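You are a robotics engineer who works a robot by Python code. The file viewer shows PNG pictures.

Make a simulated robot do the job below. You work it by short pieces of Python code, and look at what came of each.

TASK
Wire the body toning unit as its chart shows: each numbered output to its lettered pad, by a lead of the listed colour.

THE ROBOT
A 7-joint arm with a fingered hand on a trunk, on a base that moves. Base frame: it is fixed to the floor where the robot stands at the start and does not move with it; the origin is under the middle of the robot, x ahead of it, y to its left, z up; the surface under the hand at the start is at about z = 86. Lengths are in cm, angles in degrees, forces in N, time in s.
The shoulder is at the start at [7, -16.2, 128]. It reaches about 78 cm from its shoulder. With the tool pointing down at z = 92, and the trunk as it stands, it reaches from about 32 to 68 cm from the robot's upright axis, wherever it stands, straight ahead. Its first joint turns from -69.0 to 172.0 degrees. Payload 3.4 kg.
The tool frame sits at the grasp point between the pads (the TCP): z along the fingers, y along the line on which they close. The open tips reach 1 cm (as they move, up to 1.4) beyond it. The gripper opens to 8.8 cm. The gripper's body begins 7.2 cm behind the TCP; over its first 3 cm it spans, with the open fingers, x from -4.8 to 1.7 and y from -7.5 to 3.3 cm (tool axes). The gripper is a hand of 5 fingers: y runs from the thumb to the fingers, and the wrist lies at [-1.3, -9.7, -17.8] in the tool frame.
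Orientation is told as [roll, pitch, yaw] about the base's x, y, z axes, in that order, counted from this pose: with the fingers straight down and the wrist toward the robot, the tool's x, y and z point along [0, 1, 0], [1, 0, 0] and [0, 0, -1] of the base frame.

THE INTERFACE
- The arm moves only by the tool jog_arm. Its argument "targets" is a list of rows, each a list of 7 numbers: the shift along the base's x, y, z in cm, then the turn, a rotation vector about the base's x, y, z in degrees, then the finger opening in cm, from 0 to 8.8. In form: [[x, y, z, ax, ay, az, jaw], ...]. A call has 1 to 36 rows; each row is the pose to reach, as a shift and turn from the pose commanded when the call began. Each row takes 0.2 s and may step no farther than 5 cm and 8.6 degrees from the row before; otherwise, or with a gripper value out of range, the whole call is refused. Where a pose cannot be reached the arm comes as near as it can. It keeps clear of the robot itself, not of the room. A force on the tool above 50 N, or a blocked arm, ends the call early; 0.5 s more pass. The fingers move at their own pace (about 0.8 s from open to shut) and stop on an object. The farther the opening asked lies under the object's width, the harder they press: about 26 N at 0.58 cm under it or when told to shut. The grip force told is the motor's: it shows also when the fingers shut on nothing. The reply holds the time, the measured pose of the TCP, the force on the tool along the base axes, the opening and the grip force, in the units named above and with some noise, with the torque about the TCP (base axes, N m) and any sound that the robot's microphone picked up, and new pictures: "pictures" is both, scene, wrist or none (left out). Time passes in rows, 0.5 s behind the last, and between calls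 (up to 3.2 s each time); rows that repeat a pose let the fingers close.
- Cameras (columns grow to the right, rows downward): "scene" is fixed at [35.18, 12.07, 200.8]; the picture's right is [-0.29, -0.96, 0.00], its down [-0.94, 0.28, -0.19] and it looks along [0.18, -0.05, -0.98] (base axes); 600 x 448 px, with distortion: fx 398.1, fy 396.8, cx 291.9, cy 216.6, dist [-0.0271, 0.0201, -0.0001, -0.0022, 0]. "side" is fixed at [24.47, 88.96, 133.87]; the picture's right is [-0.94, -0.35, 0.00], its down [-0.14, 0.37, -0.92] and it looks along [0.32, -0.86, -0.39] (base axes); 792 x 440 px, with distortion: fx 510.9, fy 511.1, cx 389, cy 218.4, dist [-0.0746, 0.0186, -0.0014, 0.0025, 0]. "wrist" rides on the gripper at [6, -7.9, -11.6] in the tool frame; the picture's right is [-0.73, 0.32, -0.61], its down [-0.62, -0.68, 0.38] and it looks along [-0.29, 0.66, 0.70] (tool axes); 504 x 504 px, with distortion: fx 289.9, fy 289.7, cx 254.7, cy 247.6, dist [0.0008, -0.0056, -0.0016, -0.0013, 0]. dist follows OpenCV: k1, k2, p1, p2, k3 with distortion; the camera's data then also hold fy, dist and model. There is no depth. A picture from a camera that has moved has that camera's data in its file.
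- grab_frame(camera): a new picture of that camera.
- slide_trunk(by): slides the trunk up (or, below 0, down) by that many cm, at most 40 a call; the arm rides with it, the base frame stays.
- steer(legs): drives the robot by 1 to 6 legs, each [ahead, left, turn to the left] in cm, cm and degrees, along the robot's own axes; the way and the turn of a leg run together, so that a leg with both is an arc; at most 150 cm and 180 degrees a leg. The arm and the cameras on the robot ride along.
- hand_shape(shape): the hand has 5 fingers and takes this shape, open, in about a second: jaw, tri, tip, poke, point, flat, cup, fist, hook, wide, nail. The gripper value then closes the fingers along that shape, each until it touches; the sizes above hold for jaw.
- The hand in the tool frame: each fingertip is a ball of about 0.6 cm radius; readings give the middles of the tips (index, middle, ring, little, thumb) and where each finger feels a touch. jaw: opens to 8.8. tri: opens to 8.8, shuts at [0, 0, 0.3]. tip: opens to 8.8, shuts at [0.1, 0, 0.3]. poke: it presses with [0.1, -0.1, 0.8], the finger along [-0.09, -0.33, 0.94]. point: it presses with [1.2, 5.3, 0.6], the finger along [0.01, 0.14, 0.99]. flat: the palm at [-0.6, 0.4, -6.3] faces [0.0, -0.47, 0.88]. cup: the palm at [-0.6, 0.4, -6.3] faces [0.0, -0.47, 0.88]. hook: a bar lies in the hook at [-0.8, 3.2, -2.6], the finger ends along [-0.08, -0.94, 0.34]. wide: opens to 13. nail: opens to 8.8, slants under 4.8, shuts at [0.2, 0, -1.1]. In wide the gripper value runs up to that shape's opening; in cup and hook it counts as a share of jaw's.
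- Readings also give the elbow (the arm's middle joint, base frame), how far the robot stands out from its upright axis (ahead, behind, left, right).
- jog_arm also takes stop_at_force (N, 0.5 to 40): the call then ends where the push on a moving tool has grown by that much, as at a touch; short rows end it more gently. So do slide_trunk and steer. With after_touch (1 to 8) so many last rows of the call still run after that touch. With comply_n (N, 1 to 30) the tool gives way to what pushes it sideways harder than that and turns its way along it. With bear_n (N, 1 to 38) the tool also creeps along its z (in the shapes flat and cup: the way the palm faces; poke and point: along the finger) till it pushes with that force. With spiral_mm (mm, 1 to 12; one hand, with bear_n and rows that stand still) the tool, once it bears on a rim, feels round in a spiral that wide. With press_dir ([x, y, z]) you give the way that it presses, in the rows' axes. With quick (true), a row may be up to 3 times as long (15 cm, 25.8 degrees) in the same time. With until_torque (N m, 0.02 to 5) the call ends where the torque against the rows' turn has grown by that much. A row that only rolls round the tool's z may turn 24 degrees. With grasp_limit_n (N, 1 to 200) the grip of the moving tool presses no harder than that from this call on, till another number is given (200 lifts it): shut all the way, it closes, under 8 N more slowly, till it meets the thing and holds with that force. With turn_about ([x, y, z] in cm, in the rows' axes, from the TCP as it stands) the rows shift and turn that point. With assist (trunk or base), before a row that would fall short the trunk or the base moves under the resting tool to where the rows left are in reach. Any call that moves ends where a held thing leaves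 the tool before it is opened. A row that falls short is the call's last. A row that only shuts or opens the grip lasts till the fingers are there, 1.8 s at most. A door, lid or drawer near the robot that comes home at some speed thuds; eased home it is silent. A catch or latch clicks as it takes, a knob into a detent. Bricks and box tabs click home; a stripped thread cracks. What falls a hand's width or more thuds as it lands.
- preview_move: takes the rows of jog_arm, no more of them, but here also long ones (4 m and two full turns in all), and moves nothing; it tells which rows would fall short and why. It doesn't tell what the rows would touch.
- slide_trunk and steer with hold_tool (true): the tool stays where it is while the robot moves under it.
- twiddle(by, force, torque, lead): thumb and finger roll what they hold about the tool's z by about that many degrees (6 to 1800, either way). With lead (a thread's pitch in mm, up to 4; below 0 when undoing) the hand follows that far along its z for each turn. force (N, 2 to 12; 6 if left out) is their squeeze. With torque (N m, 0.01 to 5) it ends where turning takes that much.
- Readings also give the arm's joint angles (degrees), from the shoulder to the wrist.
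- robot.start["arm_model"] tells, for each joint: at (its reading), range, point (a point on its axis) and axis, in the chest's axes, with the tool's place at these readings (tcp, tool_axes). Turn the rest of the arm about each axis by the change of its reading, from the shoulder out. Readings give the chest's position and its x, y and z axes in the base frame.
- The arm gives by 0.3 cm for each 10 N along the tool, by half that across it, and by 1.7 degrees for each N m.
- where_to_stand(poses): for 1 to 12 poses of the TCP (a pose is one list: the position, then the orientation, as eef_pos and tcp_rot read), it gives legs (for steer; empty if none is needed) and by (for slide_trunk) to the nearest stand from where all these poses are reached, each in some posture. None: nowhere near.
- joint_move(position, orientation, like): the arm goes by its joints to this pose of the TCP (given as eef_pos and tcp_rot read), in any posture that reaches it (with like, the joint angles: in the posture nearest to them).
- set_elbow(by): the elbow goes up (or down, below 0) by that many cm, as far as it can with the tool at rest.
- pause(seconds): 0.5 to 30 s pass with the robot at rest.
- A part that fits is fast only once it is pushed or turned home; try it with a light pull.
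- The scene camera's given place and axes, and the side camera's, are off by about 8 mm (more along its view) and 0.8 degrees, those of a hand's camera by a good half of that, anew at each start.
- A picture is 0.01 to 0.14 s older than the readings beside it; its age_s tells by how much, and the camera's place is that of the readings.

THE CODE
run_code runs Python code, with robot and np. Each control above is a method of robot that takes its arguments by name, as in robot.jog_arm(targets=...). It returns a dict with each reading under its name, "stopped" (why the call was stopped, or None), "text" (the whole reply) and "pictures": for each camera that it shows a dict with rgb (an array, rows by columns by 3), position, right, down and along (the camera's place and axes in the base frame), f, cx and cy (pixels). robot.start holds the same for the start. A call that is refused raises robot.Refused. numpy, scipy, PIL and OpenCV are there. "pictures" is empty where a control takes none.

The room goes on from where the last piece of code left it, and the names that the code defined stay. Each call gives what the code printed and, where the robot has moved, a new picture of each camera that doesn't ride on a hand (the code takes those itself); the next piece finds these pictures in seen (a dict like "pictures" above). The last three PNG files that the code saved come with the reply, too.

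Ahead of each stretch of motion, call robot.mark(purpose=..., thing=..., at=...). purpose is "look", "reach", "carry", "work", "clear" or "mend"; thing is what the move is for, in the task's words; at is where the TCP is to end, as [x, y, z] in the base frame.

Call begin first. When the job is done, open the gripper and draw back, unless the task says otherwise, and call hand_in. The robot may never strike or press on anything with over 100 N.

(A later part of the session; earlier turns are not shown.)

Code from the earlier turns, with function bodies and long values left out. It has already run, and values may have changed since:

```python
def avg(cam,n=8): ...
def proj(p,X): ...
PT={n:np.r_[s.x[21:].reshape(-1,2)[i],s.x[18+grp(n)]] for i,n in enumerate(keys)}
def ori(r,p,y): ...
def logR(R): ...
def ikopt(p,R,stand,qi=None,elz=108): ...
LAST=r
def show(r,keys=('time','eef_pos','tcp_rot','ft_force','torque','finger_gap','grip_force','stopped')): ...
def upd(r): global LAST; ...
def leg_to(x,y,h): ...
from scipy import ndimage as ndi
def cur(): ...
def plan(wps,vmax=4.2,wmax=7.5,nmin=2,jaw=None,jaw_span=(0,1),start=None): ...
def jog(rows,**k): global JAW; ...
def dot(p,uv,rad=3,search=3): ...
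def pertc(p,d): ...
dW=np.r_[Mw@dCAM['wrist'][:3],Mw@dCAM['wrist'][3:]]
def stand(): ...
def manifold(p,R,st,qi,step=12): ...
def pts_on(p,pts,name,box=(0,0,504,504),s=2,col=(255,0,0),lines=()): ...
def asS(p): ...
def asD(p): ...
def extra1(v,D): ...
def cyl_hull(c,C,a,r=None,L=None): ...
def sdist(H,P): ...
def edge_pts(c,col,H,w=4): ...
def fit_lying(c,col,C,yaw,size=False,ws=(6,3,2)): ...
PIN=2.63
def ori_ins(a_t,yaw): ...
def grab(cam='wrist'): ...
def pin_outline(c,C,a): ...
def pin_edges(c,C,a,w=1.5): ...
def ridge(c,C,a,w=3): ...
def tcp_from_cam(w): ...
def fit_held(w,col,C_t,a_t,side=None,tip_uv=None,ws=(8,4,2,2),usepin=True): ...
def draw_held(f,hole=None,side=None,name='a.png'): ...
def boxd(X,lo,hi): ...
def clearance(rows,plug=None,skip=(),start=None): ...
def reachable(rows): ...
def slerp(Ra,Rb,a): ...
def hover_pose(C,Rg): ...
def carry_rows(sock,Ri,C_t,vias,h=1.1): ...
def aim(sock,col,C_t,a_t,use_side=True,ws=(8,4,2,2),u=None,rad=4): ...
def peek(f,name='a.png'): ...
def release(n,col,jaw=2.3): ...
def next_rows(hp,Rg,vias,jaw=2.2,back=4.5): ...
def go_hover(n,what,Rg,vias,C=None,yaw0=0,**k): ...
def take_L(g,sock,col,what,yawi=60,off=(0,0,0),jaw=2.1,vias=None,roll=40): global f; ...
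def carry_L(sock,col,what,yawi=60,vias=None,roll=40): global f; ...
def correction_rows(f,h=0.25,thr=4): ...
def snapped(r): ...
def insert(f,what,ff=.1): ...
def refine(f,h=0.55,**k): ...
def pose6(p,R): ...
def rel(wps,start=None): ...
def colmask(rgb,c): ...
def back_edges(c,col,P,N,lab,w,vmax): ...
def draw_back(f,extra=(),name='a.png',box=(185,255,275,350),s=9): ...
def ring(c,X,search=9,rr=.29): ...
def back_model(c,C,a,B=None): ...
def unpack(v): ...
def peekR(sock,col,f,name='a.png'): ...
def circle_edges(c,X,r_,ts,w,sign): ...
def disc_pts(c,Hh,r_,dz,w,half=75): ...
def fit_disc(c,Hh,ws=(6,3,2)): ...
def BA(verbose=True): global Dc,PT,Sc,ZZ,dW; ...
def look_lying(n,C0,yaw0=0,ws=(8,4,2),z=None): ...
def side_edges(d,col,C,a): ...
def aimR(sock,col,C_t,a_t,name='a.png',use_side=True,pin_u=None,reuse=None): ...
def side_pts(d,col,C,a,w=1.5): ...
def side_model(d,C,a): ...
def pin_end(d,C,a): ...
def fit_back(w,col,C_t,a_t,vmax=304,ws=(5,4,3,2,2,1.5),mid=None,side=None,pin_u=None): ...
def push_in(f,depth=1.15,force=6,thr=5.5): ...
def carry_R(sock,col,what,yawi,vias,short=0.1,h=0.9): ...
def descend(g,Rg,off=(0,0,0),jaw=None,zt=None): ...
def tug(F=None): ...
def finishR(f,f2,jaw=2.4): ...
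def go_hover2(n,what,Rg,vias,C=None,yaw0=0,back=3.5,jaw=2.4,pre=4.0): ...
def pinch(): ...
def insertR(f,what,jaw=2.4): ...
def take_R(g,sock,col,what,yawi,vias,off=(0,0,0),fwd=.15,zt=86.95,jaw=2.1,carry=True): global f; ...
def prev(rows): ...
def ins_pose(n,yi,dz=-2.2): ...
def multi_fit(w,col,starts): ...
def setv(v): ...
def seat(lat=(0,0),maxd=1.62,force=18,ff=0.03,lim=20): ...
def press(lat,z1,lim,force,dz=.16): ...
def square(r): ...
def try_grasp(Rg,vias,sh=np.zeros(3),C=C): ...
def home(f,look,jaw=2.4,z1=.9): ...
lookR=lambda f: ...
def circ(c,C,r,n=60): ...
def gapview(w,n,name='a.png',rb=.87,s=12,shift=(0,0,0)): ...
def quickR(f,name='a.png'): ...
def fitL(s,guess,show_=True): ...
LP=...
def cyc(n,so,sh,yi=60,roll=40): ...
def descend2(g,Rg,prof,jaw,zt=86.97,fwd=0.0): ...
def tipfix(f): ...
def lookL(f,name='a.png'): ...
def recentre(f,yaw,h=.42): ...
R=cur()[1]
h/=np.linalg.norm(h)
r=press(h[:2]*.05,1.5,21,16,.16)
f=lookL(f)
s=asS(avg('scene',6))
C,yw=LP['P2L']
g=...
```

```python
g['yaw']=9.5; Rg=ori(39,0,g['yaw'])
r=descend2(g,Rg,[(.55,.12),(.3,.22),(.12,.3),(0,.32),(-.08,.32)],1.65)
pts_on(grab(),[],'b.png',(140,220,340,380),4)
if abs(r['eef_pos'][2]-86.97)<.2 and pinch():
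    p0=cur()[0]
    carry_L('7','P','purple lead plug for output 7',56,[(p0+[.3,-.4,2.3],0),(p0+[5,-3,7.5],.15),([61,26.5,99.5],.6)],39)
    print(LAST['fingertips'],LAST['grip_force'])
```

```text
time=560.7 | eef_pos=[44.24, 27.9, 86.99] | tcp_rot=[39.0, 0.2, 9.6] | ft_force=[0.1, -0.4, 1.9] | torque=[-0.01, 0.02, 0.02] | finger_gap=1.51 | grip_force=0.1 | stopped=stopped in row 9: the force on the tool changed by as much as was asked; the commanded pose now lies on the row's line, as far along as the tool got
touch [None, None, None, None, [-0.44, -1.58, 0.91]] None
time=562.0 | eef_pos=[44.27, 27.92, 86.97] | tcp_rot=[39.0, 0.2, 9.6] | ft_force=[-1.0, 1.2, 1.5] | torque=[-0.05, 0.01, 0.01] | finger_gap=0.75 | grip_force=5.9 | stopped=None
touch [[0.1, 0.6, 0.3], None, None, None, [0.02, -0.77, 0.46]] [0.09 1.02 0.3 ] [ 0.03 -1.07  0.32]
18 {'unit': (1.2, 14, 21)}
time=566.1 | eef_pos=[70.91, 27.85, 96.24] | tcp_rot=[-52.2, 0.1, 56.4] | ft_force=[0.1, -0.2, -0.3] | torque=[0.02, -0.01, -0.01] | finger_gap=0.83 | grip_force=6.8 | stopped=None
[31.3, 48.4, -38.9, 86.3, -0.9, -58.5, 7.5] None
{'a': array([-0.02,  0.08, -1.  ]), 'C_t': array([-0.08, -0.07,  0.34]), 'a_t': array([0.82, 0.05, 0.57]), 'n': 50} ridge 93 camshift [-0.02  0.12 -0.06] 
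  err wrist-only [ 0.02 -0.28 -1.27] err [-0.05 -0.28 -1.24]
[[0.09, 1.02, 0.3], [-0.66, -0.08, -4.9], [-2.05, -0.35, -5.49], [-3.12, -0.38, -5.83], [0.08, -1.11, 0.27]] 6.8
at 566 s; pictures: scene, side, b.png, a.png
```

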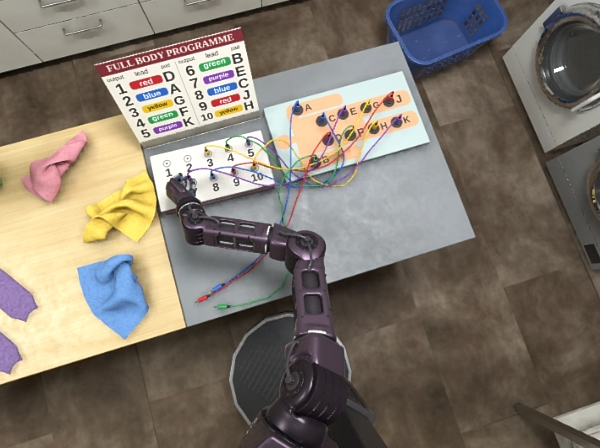

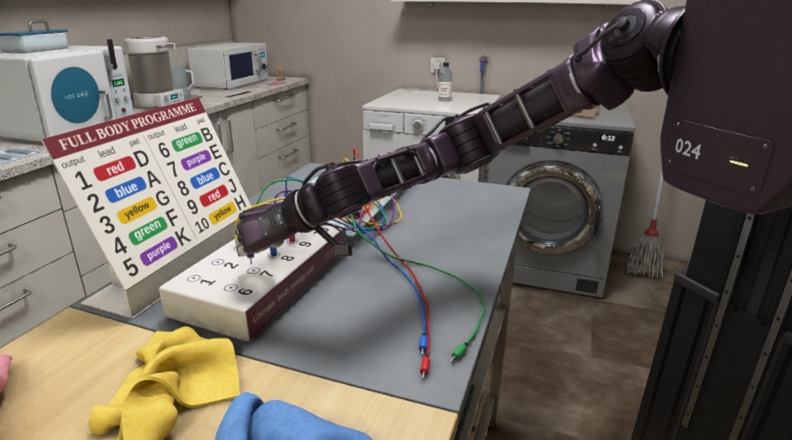

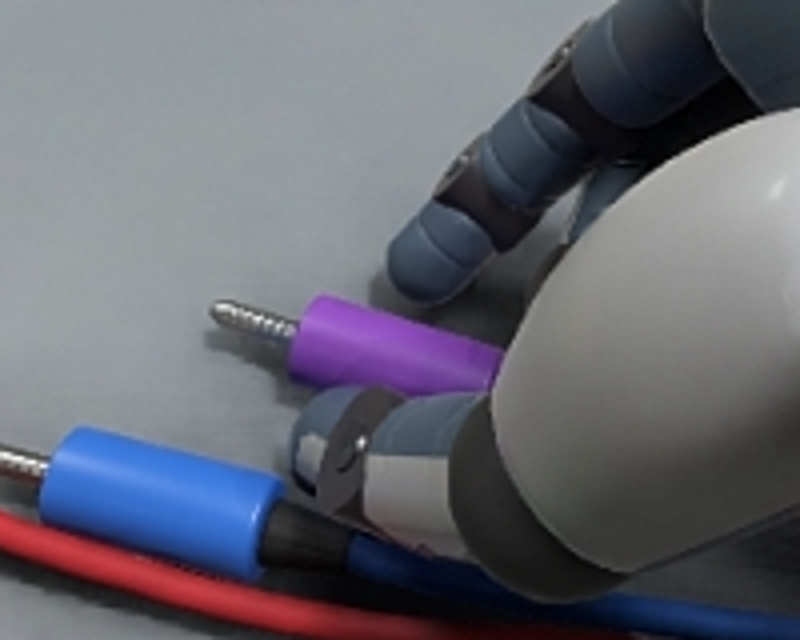

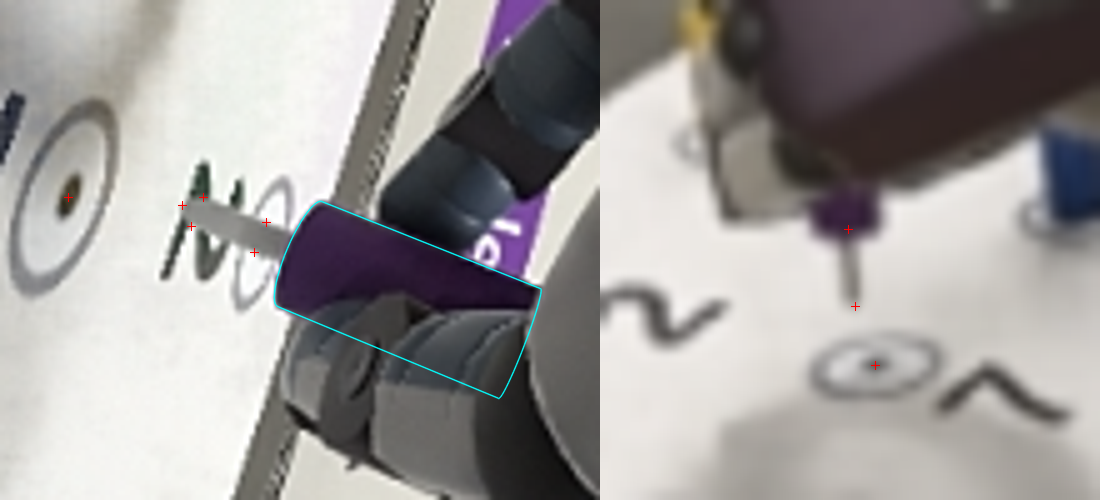

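```python
robot.mark(purpose='work',thing='purple lead plug into output 7',at=(PT['7']+[0,0,1.4]).round(1).tolist())
f=recentre(tipfix(f),57)
```

```text
tipfix 0.03 ERR [-0.08 -0.28 -1.23]
move [-0.14 -0.07 -0.82] [-4.3 -1.2  0.8]
{'unit': (0.6, 3, 0)}
time=567.7 | eef_pos=[70.77, 27.67, 95.52] | tcp_rot=[-55.5, 3.1, 56.8] | ft_force=[-0.4, 0.6, -0.1] | torque=[0.02, -0.01, 0.03] | finger_gap=0.83 | grip_force=6.5 | stopped=None
[0.09, 1.02, 0.3] [0.08, -1.11, 0.27]
{'a': array([ 0.07, -0.09, -0.99]), 'C_t': array([-0.08,  0.02,  0.35]), 'a_t': array([0.76, 0.02, 0.65]), 'n': 46} ridge 88 camshift [-0.01  0.02 -0.04] 
  err wrist-only [ 0.1   0.23 -0.53] err [-0.15  0.25 -0.53]
  tipfix 0.02 ERR [-0.17  0.25 -0.52]
at 568 s; pictures: scene, side, a.png
```

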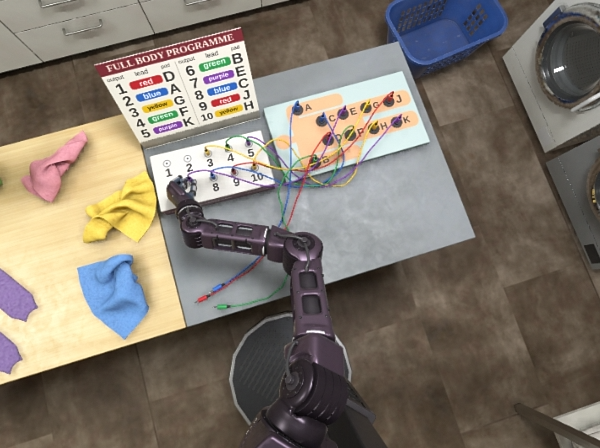

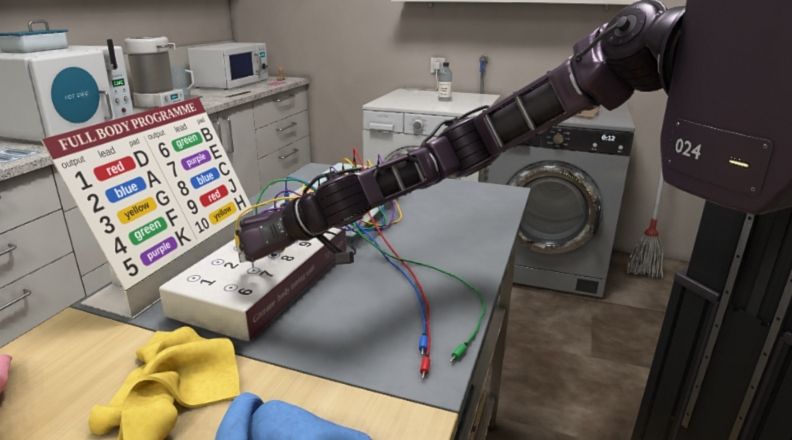

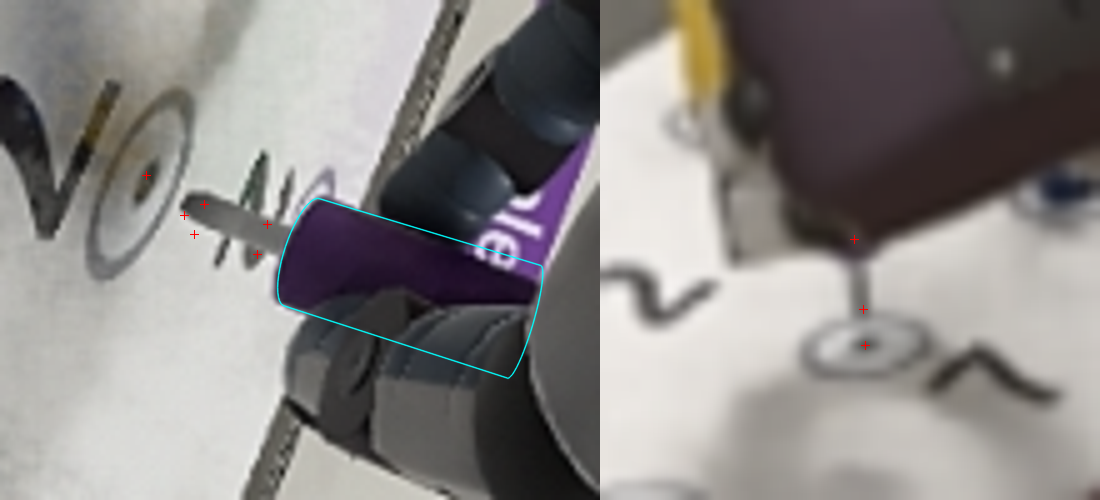

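```python
def fixed_aim(f,C_t,a_t):
    a_t=np.array(a_t,float); a_t/=np.linalg.norm(a_t); g_=dict(f); C=f['p']+f['R']@np.array(C_t); a=f['R']@a_t
    g_.update(C=C,a=a,C_t=np.array(C_t),a_t=a_t,tip=C+a*PIN,rd=ridge(f['d'],C,a)); print(a.round(2),'ERR',g_['H']-g_['tip'])
    g_=tipfix(g_); draw_held(g_,g_['H'],g_['d']); return g_
f=fixed_aim(f,[-.08,-.07,.34],[.82,.05,.57])
```

```text
[ 0.   -0.01 -1.  ] ERR [ 0.07  0.12 -0.53]
  tipfix 0.16 ERR [-0.08  0.13 -0.48]
at 568 s; pictures: a.png
```

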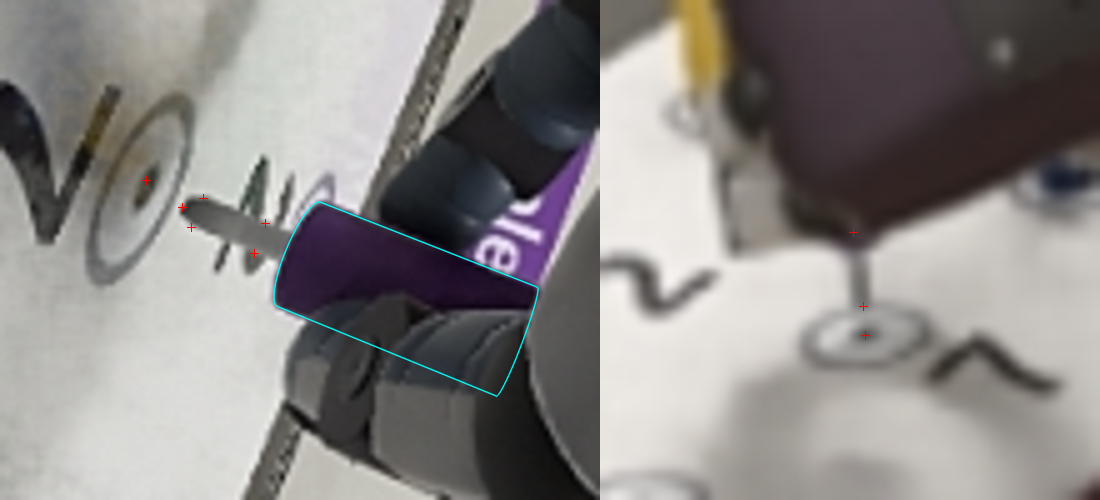

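```python
f['tip']=f['tip']+[-.02,.05,0]
r,dep=push_in(f,depth=1.1,force=4.5,thr=30); print(r['fingertips']); f=lookL(f)
```

```text
time=570.6 | eef_pos=[70.65, 27.88, 94.71] | tcp_rot=[-55.7, 3.1, 56.8] | ft_force=[-0.6, -0.2, 2.8] | torque=[0.02, -0.01, 0.02] | finger_gap=0.71 | grip_force=11.8 | stopped=stopped in row 12: the force on the tool changed by as much as was asked; the commanded pose now lies on the row's line, as far along as the tool got
depth by arm 0.33 None
[[0.08, 0.9, 0.29], [-0.69, -0.17, -4.92], [-2.05, -0.35, -5.49], [-3.12, -0.38, -5.83], [0.0, -0.97, 0.22]]
lean [ 0.1  -0.23 -0.97] depth -0.25 shift [ 0.01 -0.53] C_t [-0.15 -0.07  0.12] pts 52 0
at 571 s; pictures: scene, side, a.png
```

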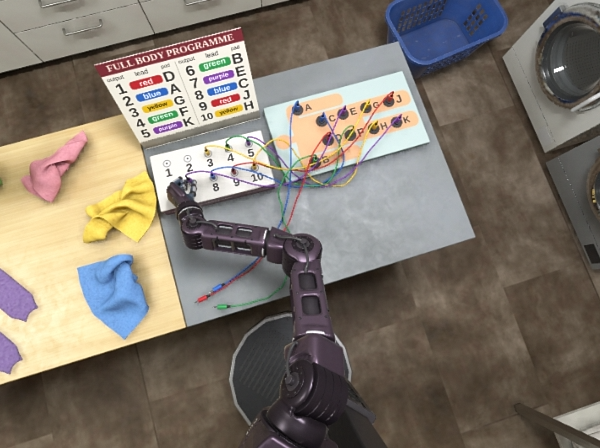

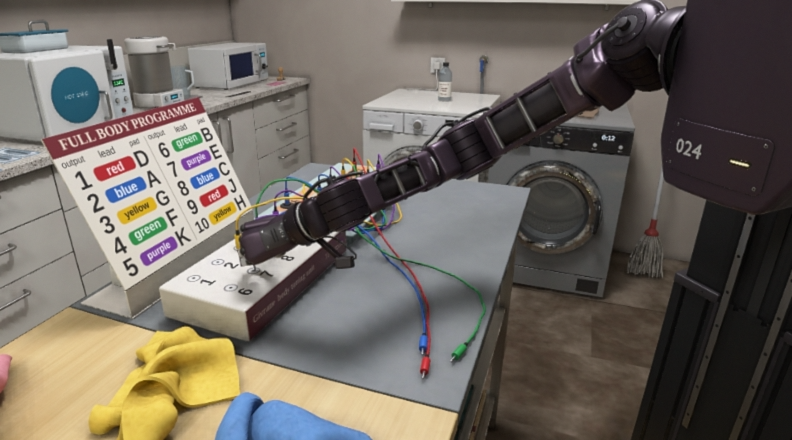

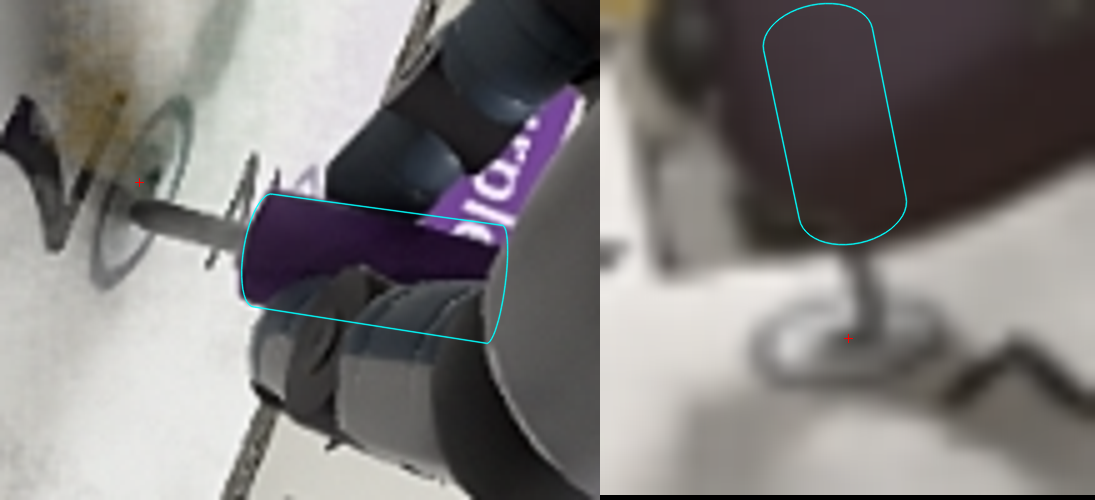

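```python
robot.mark(purpose='mend',thing='purple lead plug missed output 7',at=[70.8,27.9,95.3])
r=jog([[0,0,.3,0,0,0,0],[.03,.02,.55,0,0,0,0],[.05,.04,.62,0,0,0,0]]); show(r); print(r['fingertips'])
_edge_pts=globals().get('_edge_pts',edge_pts); UMAX=[1e9]
def edge_pts(c,col,H,w,*a,**k):
    E=_edge_pts(c,col,H,w,*a,**k)
    return E[E[:,0]<UMAX[0]] if len(E) and np.asarray(c['rgb']).shape[1]==504 else E
UMAX[0]=240
best=None
for a0 in ([.82,.05,.57],[.76,-.03,.65],[.7,-.1,.7]):
    f1=aim('7','P',np.array([-.1,-.05,.3]),np.array(a0),ws=(6,3,2,2))
    if best is None or f1['n']+len(f1['PE'])>best['n']+len(best['PE']): best=f1
f=tipfix(best); draw_held(f,f['H'],f['d']); pts_on(f['w'],[f['u']],'b.png',(160,255,280,335),9);
```

```text
time=571.6 | eef_pos=[70.6, 27.79, 95.32] | tcp_rot=[-55.6, 3.2, 56.8] | ft_force=[0.2, -0.1, 0.7] | torque=[0.02, 0.01, -0.01] | finger_gap=0.77 | grip_force=6.4 | stopped=None
[[0.18, 1.04, 0.26], [-0.69, -0.17, -4.92], [-2.05, -0.35, -5.49], [-3.12, -0.38, -5.83], [0.28, -1.07, 0.32]]
{'a': array([ 0.02,  0.03, -1.  ]), 'C_t': array([-0.04, -0.08,  0.29]), 'a_t': array([0.82, 0.09, 0.56]), 'n': 45} ridge 52 camshift [ 0.16 -0.15  0.42] 
  err wrist-only [-0.03  0.07 -0.77] err [-0.08  0.07 -0.75]
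{'a': array([ 0.02,  0.03, -1.  ]), 'C_t': array([-0.04, -0.1 ,  0.29]), 'a_t': array([0.82, 0.09, 0.56]), 'n': 39} ridge 52 camshift [ 0.16 -0.15  0.43] 
  err wrist-only [-0.04  0.07 -0.77] err [-0.08  0.07 -0.76]
{'a': array([ 0.02,  0.03, -1.  ]), 'C_t': array([-0.04, -0.08,  0.28]), 'a_t': array([0.82, 0.09, 0.56]), 'n': 45} ridge 52 camshift [ 0.16 -0.15  0.42] 
  err wrist-only [-0.05  0.08 -0.77] err [-0.08  0.08 -0.76]
  tipfix 0.01 ERR [-0.1   0.08 -0.75]
at 572 s; pictures: scene, side, a.png, b.png
```

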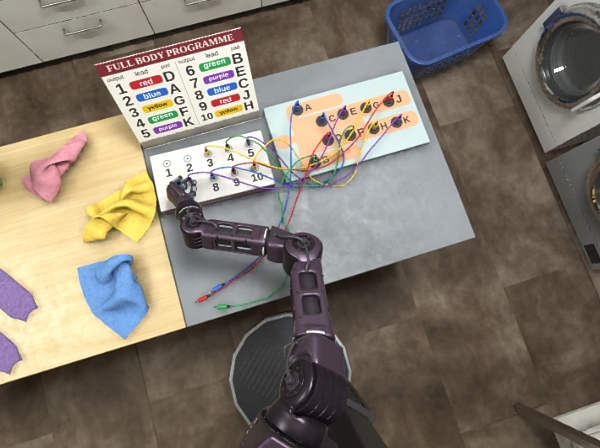

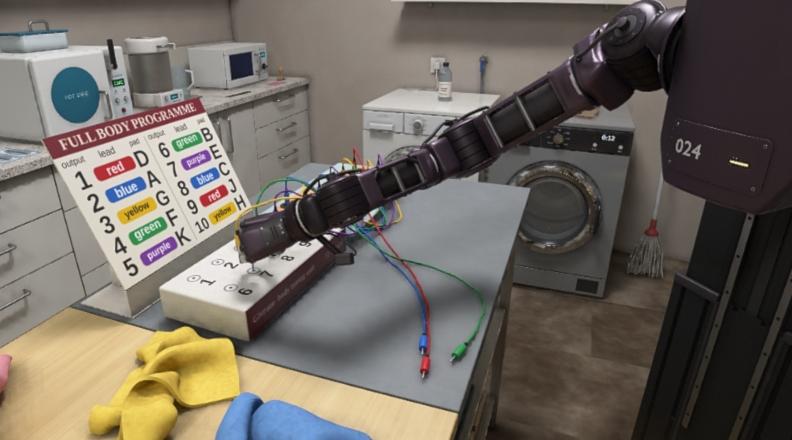

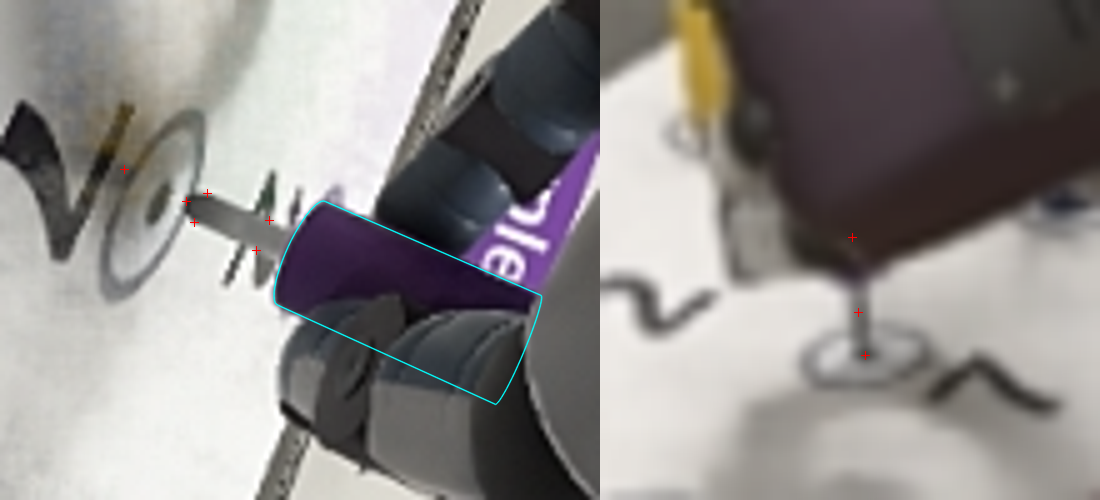

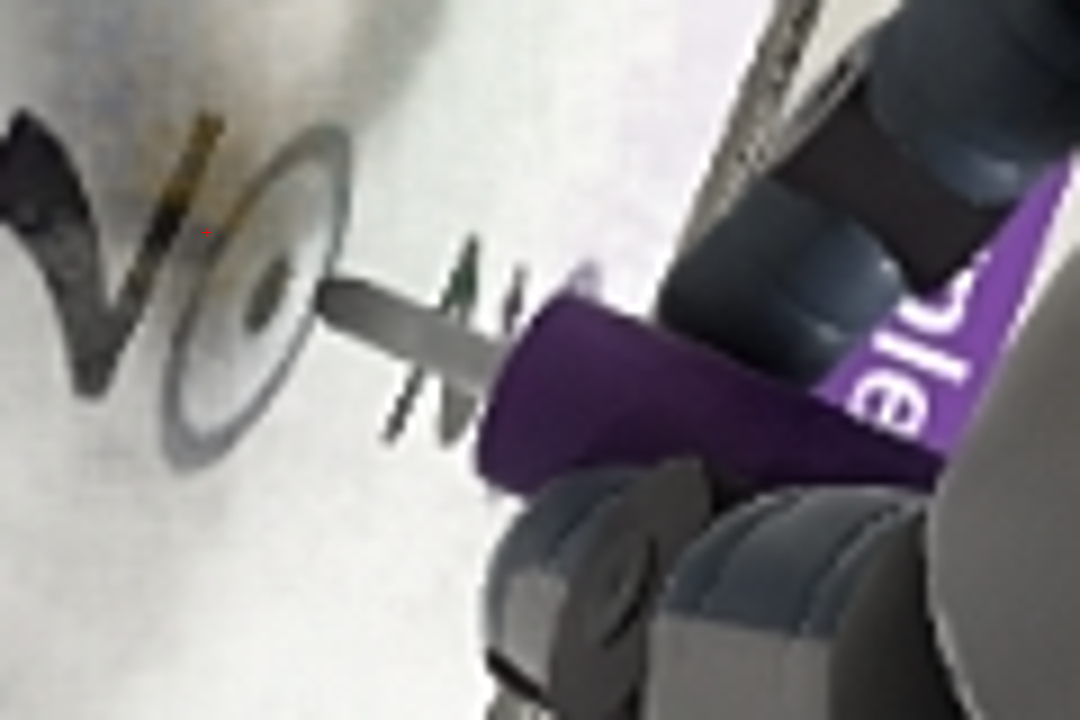

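```python
def ring_u(w,sock):
    """pixel of the hole from a fit of the printed ring's darkness"""
    c=pertc(w,dW); g_=np.asarray(w['rgb'],float).mean(2); gs=ndi.gaussian_filter(g_,.5); t=np.linspace(0,2*np.pi,72,endpoint=False); H=PT[sock]; u0=proj(c,H)[0]
    rr=lambda r:proj(c,H+np.c_[r*np.cos(t),r*np.sin(t),0*t])-u0
    sm=lambda U:ndi.map_coordinates(gs,[U[...,1],U[...,0]],order=1,mode='nearest'); best=None
    for r in (1.0,1.05,1.1,1.15):
        A,B,C_=rr(r),rr(r-.3),rr(r+.3)
        o=np.stack(np.meshgrid(np.arange(-6,6.01,.2),np.arange(-6,6.01,.2)),-1).reshape(-1,1,2)+u0
        sc=np.clip(np.minimum(sm(o+B),sm(o+C_))-sm(o+A),-10,35).mean(1); k=sc.argmax()
        if best is None or sc[k]>best[0]: best=(sc[k],r,o[k,0])
    return best
w=grab(); print(ring_u(w,'7'),proj(pertc(w,dW),PT['7']))
f=tipfix(aim('7','P',f['C_t'],f['a_t'],ws=(4,3,2,2),u=np.array([189.1,287.6])))
```

```text
(np.float64(31.10227163567966), 1.0, array([188.61, 287.82])) [[189.41 286.02]]
{'a': array([ 0.02,  0.03, -1.  ]), 'C_t': array([-0.03, -0.09,  0.27]), 'a_t': array([0.82, 0.09, 0.57]), 'n': 44} ridge 79 camshift [-0.    0.08 -0.02] 
  err wrist-only [ 0.12 -0.16 -0.33] err [ 0.09 -0.16 -0.32]
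  tipfix 0.01 ERR [ 0.08 -0.16 -0.31]
at 572 s; pictures: a.png
```

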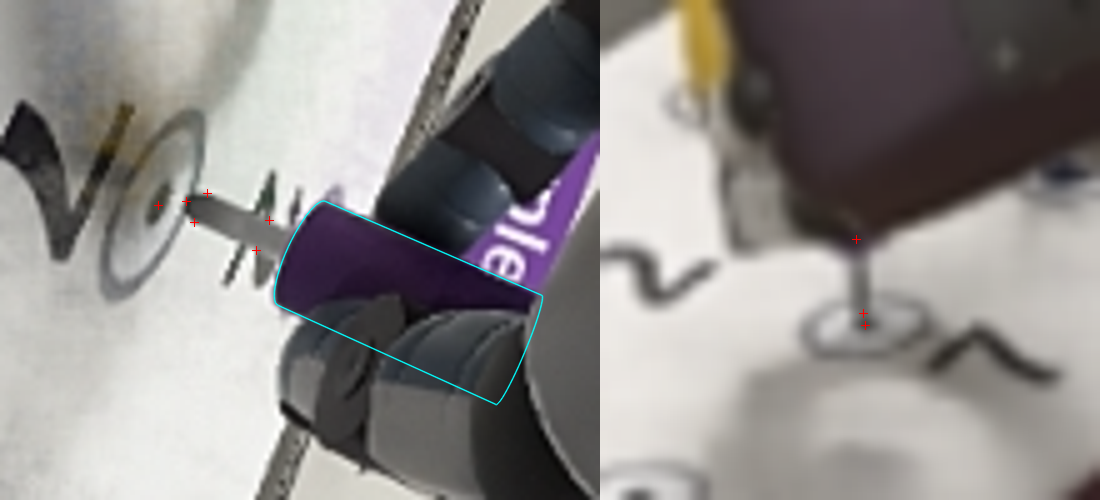

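```python
_dot=globals().get('_dot',dot); CUR=[None]
def dot(p,uv,rad=3,search=3):
    if CUR[0] is None: return _dot(p,uv,rad,search)
    u=ring_u(p,CUR[0])[2]+[.4,-.15]; u2=_dot(p,u,2,1)
    return (u+u2)/2 if np.linalg.norm(u-u2)<.9 else u
CUR[0]='7'
robot.mark(purpose='work',thing='purple lead plug into output 7',at=(PT['7']+[0,0,1.4]).round(1).tolist())
e=f['H']-f['tip']; r=jog([np.r_[e[:2]*.7,0,0,0,0,0],np.r_[e[:2],-.03,0,0,0,0],np.r_[e[:2],-.03,0,0,0,0]]); show(r)
f=tipfix(aim('7','P',f['C_t'],f['a_t'],ws=(4,3,2,2)))
```

```text
time=572.2 | eef_pos=[70.86, 27.6, 95.23] | tcp_rot=[-55.6, 3.2, 56.8] | ft_force=[0.7, 0.1, 0.1] | torque=[-0.01, 0.0, -0.01] | finger_gap=0.67 | grip_force=6.5 | stopped=None
{'a': array([ 0.05,  0.02, -1.  ]), 'C_t': array([-0.06, -0.07,  0.34]), 'a_t': array([0.8 , 0.09, 0.59]), 'n': 43} ridge 98 camshift [-0.02  0.08 -0.06] 
  err wrist-only [ 0.08  0.03 -0.42] err [-0.03  0.04 -0.4 ]
  tipfix 0.02 ERR [-0.04  0.04 -0.39]
at 572 s; pictures: scene, side, a.png
```

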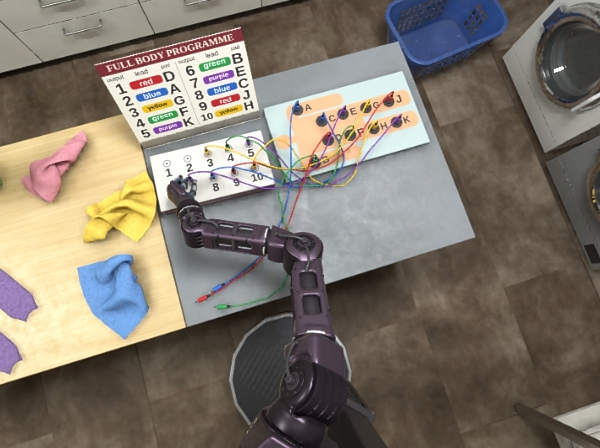

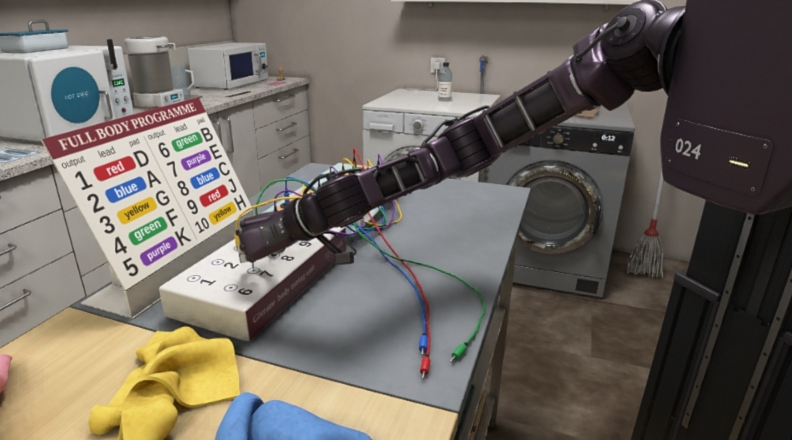

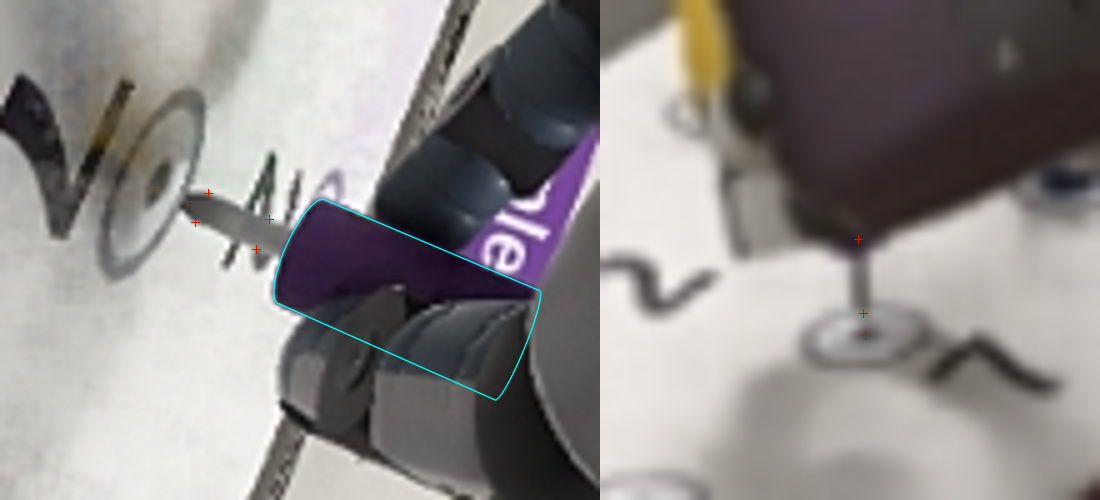

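```python
f['tip']=f['tip']+[-.02,.02,0]
r,dep=push_in(f,depth=1.1,force=4,thr=30); print(r['fingertips']); f=lookL(f)
```

```text
time=575.5 | eef_pos=[70.93, 27.71, 94.36] | tcp_rot=[-55.6, 3.2, 56.8] | ft_force=[1.2, 1.1, -0.2] | torque=[0.04, -0.03, -0.01] | finger_gap=0.87 | grip_force=14.0 | stopped=stopped in row 13: the force on the tool changed by as much as was asked; the commanded pose now lies on the row's line, as far along as the tool got
depth by arm 0.48 None
[[0.28, 1.03, 0.29], [-0.69, -0.17, -4.92], [-2.05, -0.35, -5.49], [-3.12, -0.38, -5.83], [0.08, -0.85, 0.19]]
lean [ 0.   -0.06 -1.  ] depth 0.55 shift [-0.    0.08] C_t [-0.03 -0.03  0.17] pts 46 0
at 576 s; pictures: scene, side, a.png
```

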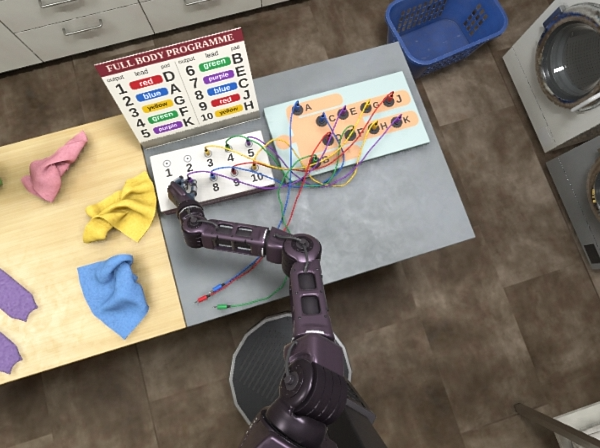

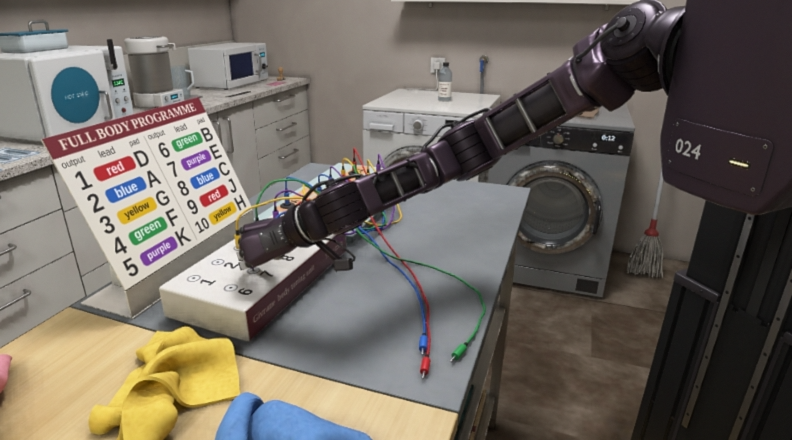

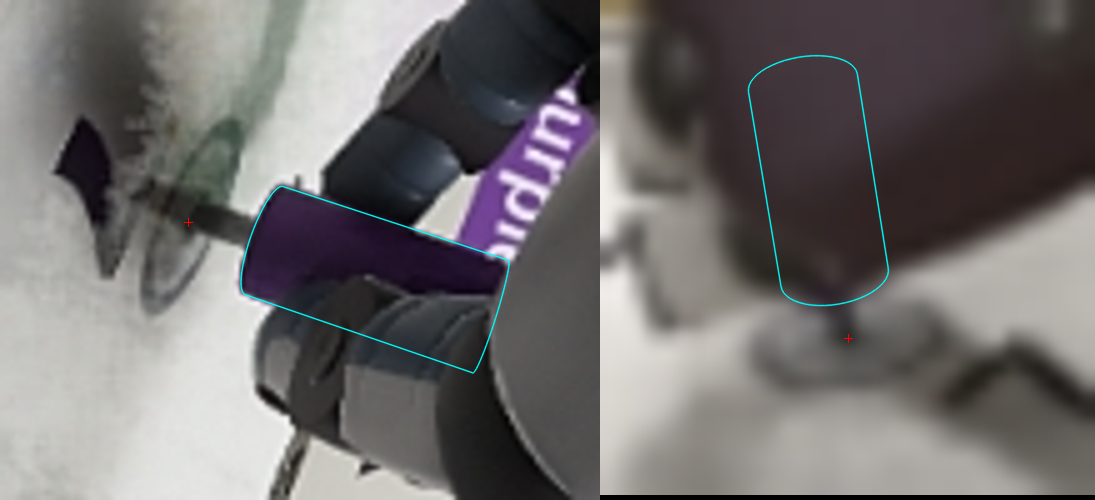

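```python
r=press((0,-.07),.7,14,8)
f=lookL(f)
if square(r) and f['a'][2]<-.992 and not snapped(r):
    r=press(np.clip(f['a'][:2]*1.0,-.07,.07),1.15,21,14,.18)
if snapped(r) and tug(): release('7','P',2.3)
f=lookL(f)
```

```text
time=577.0 | eef_pos=[70.75, 27.8, 93.89] | tcp_rot=[-55.7, 2.9, 56.9] | ft_force=[0.5, 0.5, 5.3] | torque=[0.06, -0.06, -0.01] | finger_gap=0.78 | grip_force=13.8 | stopped=None
heard None [0.11, 0.9, 0.28] [-0.02, -1.04, 0.23]
lean [ 0.08  0.   -1.  ] depth 0.61 shift [-0.   -0.06] C_t [-0.22 -0.13  0.07] pts 36 0
time=578.9 | eef_pos=[70.72, 27.77, 93.18] | tcp_rot=[-55.9, 2.7, 56.8] | ft_force=[2.1, 1.9, 12.3] | torque=[0.05, -0.1, -0.01] | finger_gap=0.68 | grip_force=21.0 | stopped=None
heard snap [0.11, 0.9, 0.28] [-0.1, -0.89, 0.17]
pull [-1.32, 1.23, -2.74] rise 0.33 None
time=582.5 | eef_pos=[70.83, 27.53, 93.65] | tcp_rot=[-55.7, 3.1, 56.7] | ft_force=[0.0, 1.1, -0.3] | torque=[0.01, -0.01, 0.0] | finger_gap=2.42 | grip_force=0.0 | stopped=None
lean [-0.03  0.02 -1.  ] depth 1.32 shift [-0.01 -0.06] C_t [ 0.01 -0.02  0.16] pts 55 0
at 582 s; pictures: scene, side, a.png
```

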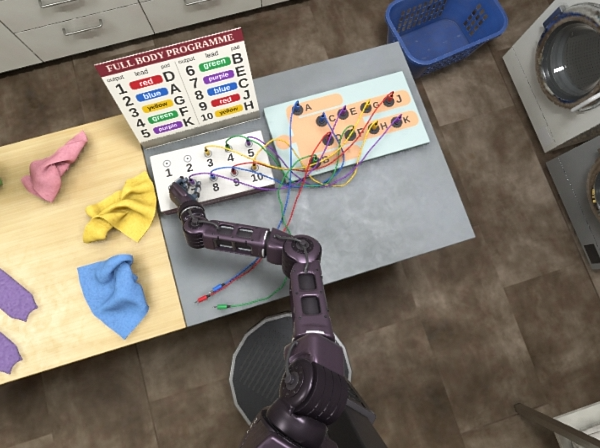

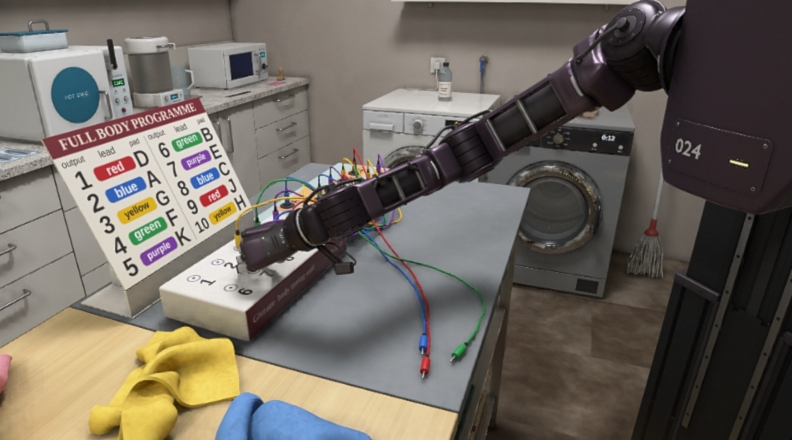

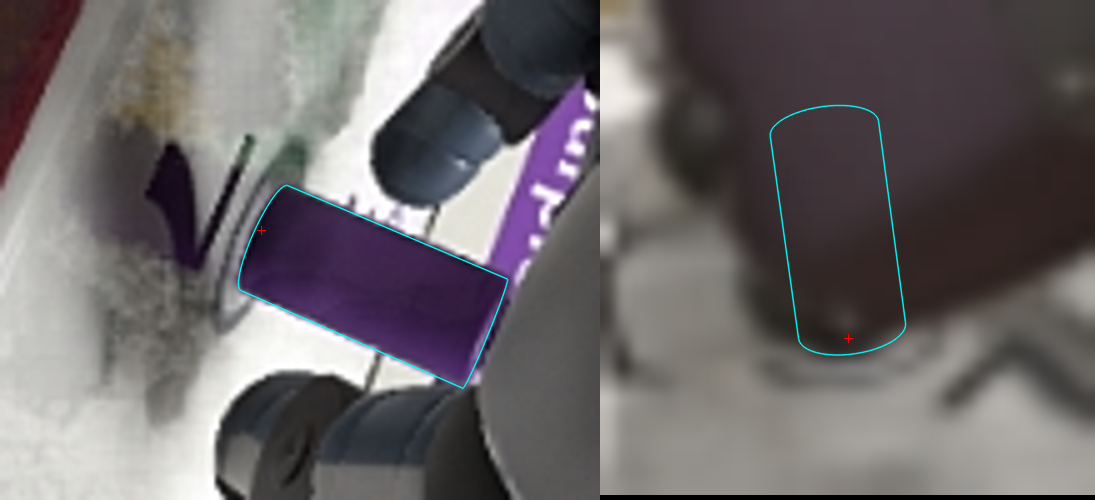

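```python
UMAX[0]=1e9
s=asS(avg('scene',6))
LP.update(fitL(s,{n:(LP[n][0],LP[n][1]) for n in ['B2L','R2L','G2L']}))
C,yw=LP['B2L']
g=go_hover2('B2L','blue lead plug for output 2',ori(39,0,yw),[((60,31,99),.22),((49,28.5,96),.65)],C=C,yaw0=yw,jaw=2.1,pre=2)
if g: pts_on(g['w'],[],'c.png',(60,200,360,440),3)
```

```text
B2L [41.05 29.43 86.63] 12.4 26
R2L [39.3  34.24 86.63] 9.0 27
G2L [35.57 29.53 86.63] -15.1 27
17 {}
time=587.1 | eef_pos=[40.86, 27.8, 89.53] | tcp_rot=[39.0, -0.4, 12.4] | ft_force=[0.0, -0.3, -0.4] | torque=[0.04, 0.0, -0.01] | finger_gap=2.16 | grip_force=0.0 | stopped=None
[-28.0, 54.0, -15.7, 126.2, -5.1, -36.6, 106.1] [28.58, -10.51, 109.99] None
B2L at [41.05 29.35 86.63] yaw 13.8 inliers 86 expected [41.05 29.43 86.63]
at 587 s; pictures: scene, side, b.png, a.png, c.png
```

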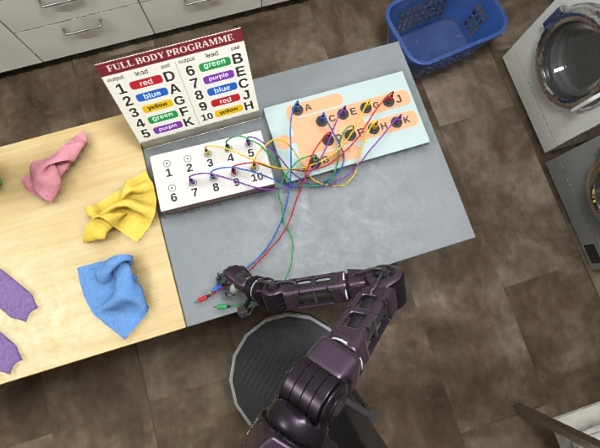

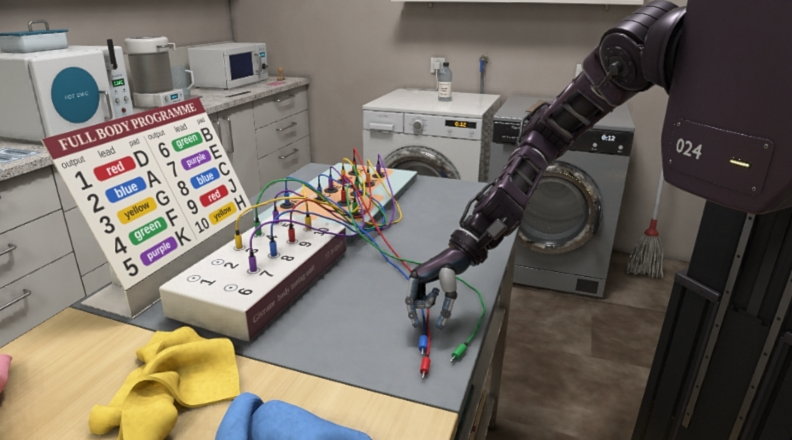

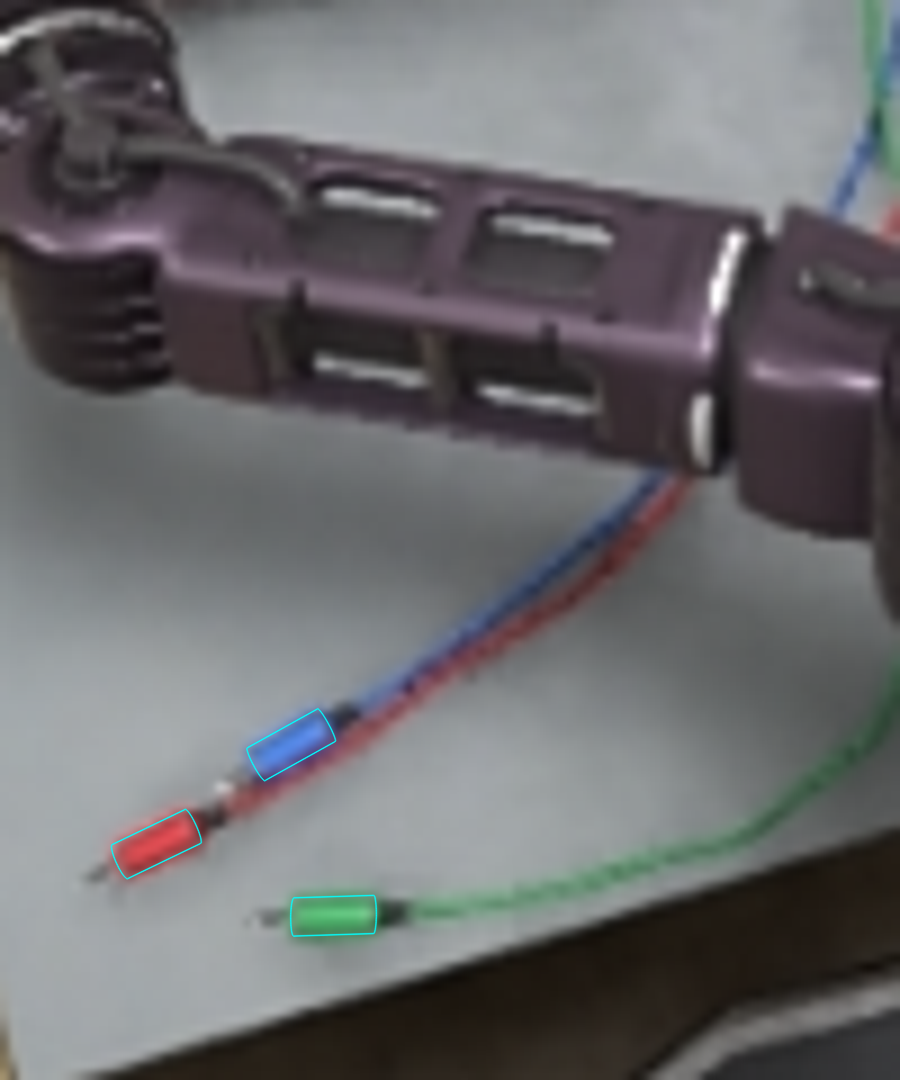

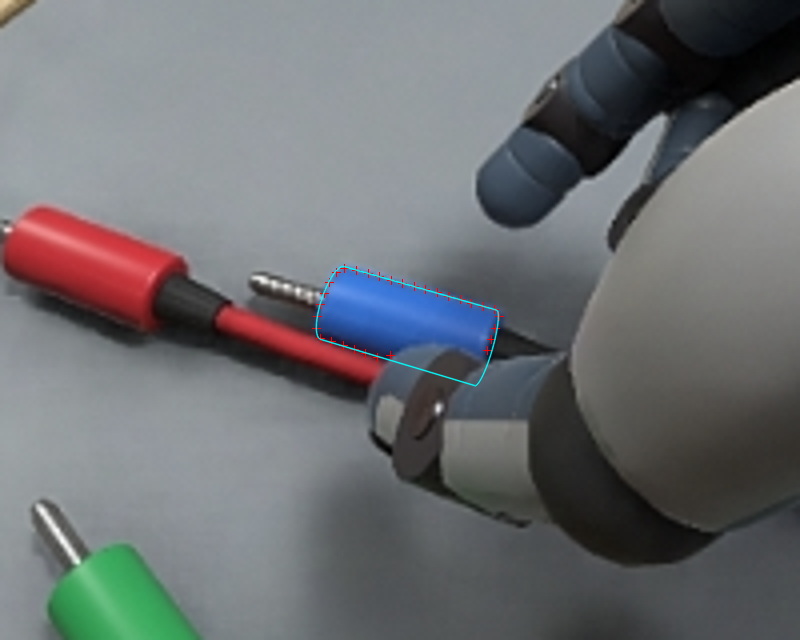

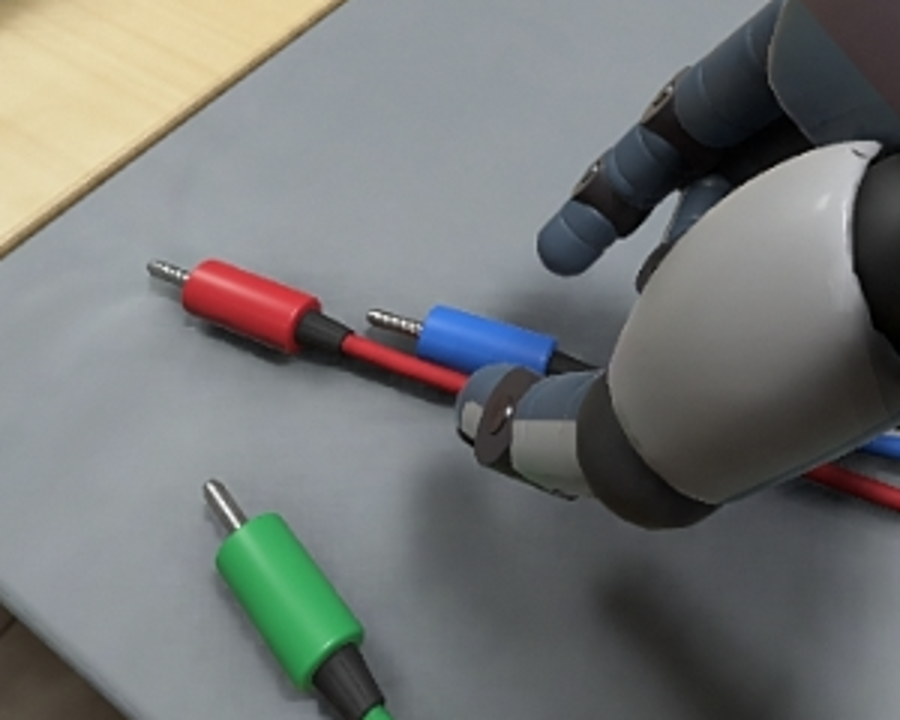

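```python
g['yaw']=11.5; Rg=ori(39,0,g['yaw'])
r=descend2(g,Rg,[(.7,.15),(.62,.5),(.55,.85),(.4,1.1),(.17,1.25),(0,1.3),(-.08,1.3)],1.65)
pts_on(grab(),[],'b.png',(140,220,340,380),4); print(r['fingertips'])
```

```text
time=589.8 | eef_pos=[42.46, 29.46, 87.3] | tcp_rot=[39.0, 0.5, 11.4] | ft_force=[0.0, 0.7, -0.2] | torque=[0.01, -0.01, 0.0] | finger_gap=1.55 | grip_force=0.0 | stopped=stopped in row 10: the force on the tool changed by as much as was asked; the commanded pose now lies on the row's line, as far along as the tool got
touch None None
[[-0.04, 1.46, 0.3], [-0.78, -0.25, -3.94], [-2.09, -0.61, -4.72], [-3.09, -0.74, -5.11], [-0.04, -1.51, 0.34]]
at 590 s; pictures: scene, side, b.png
```

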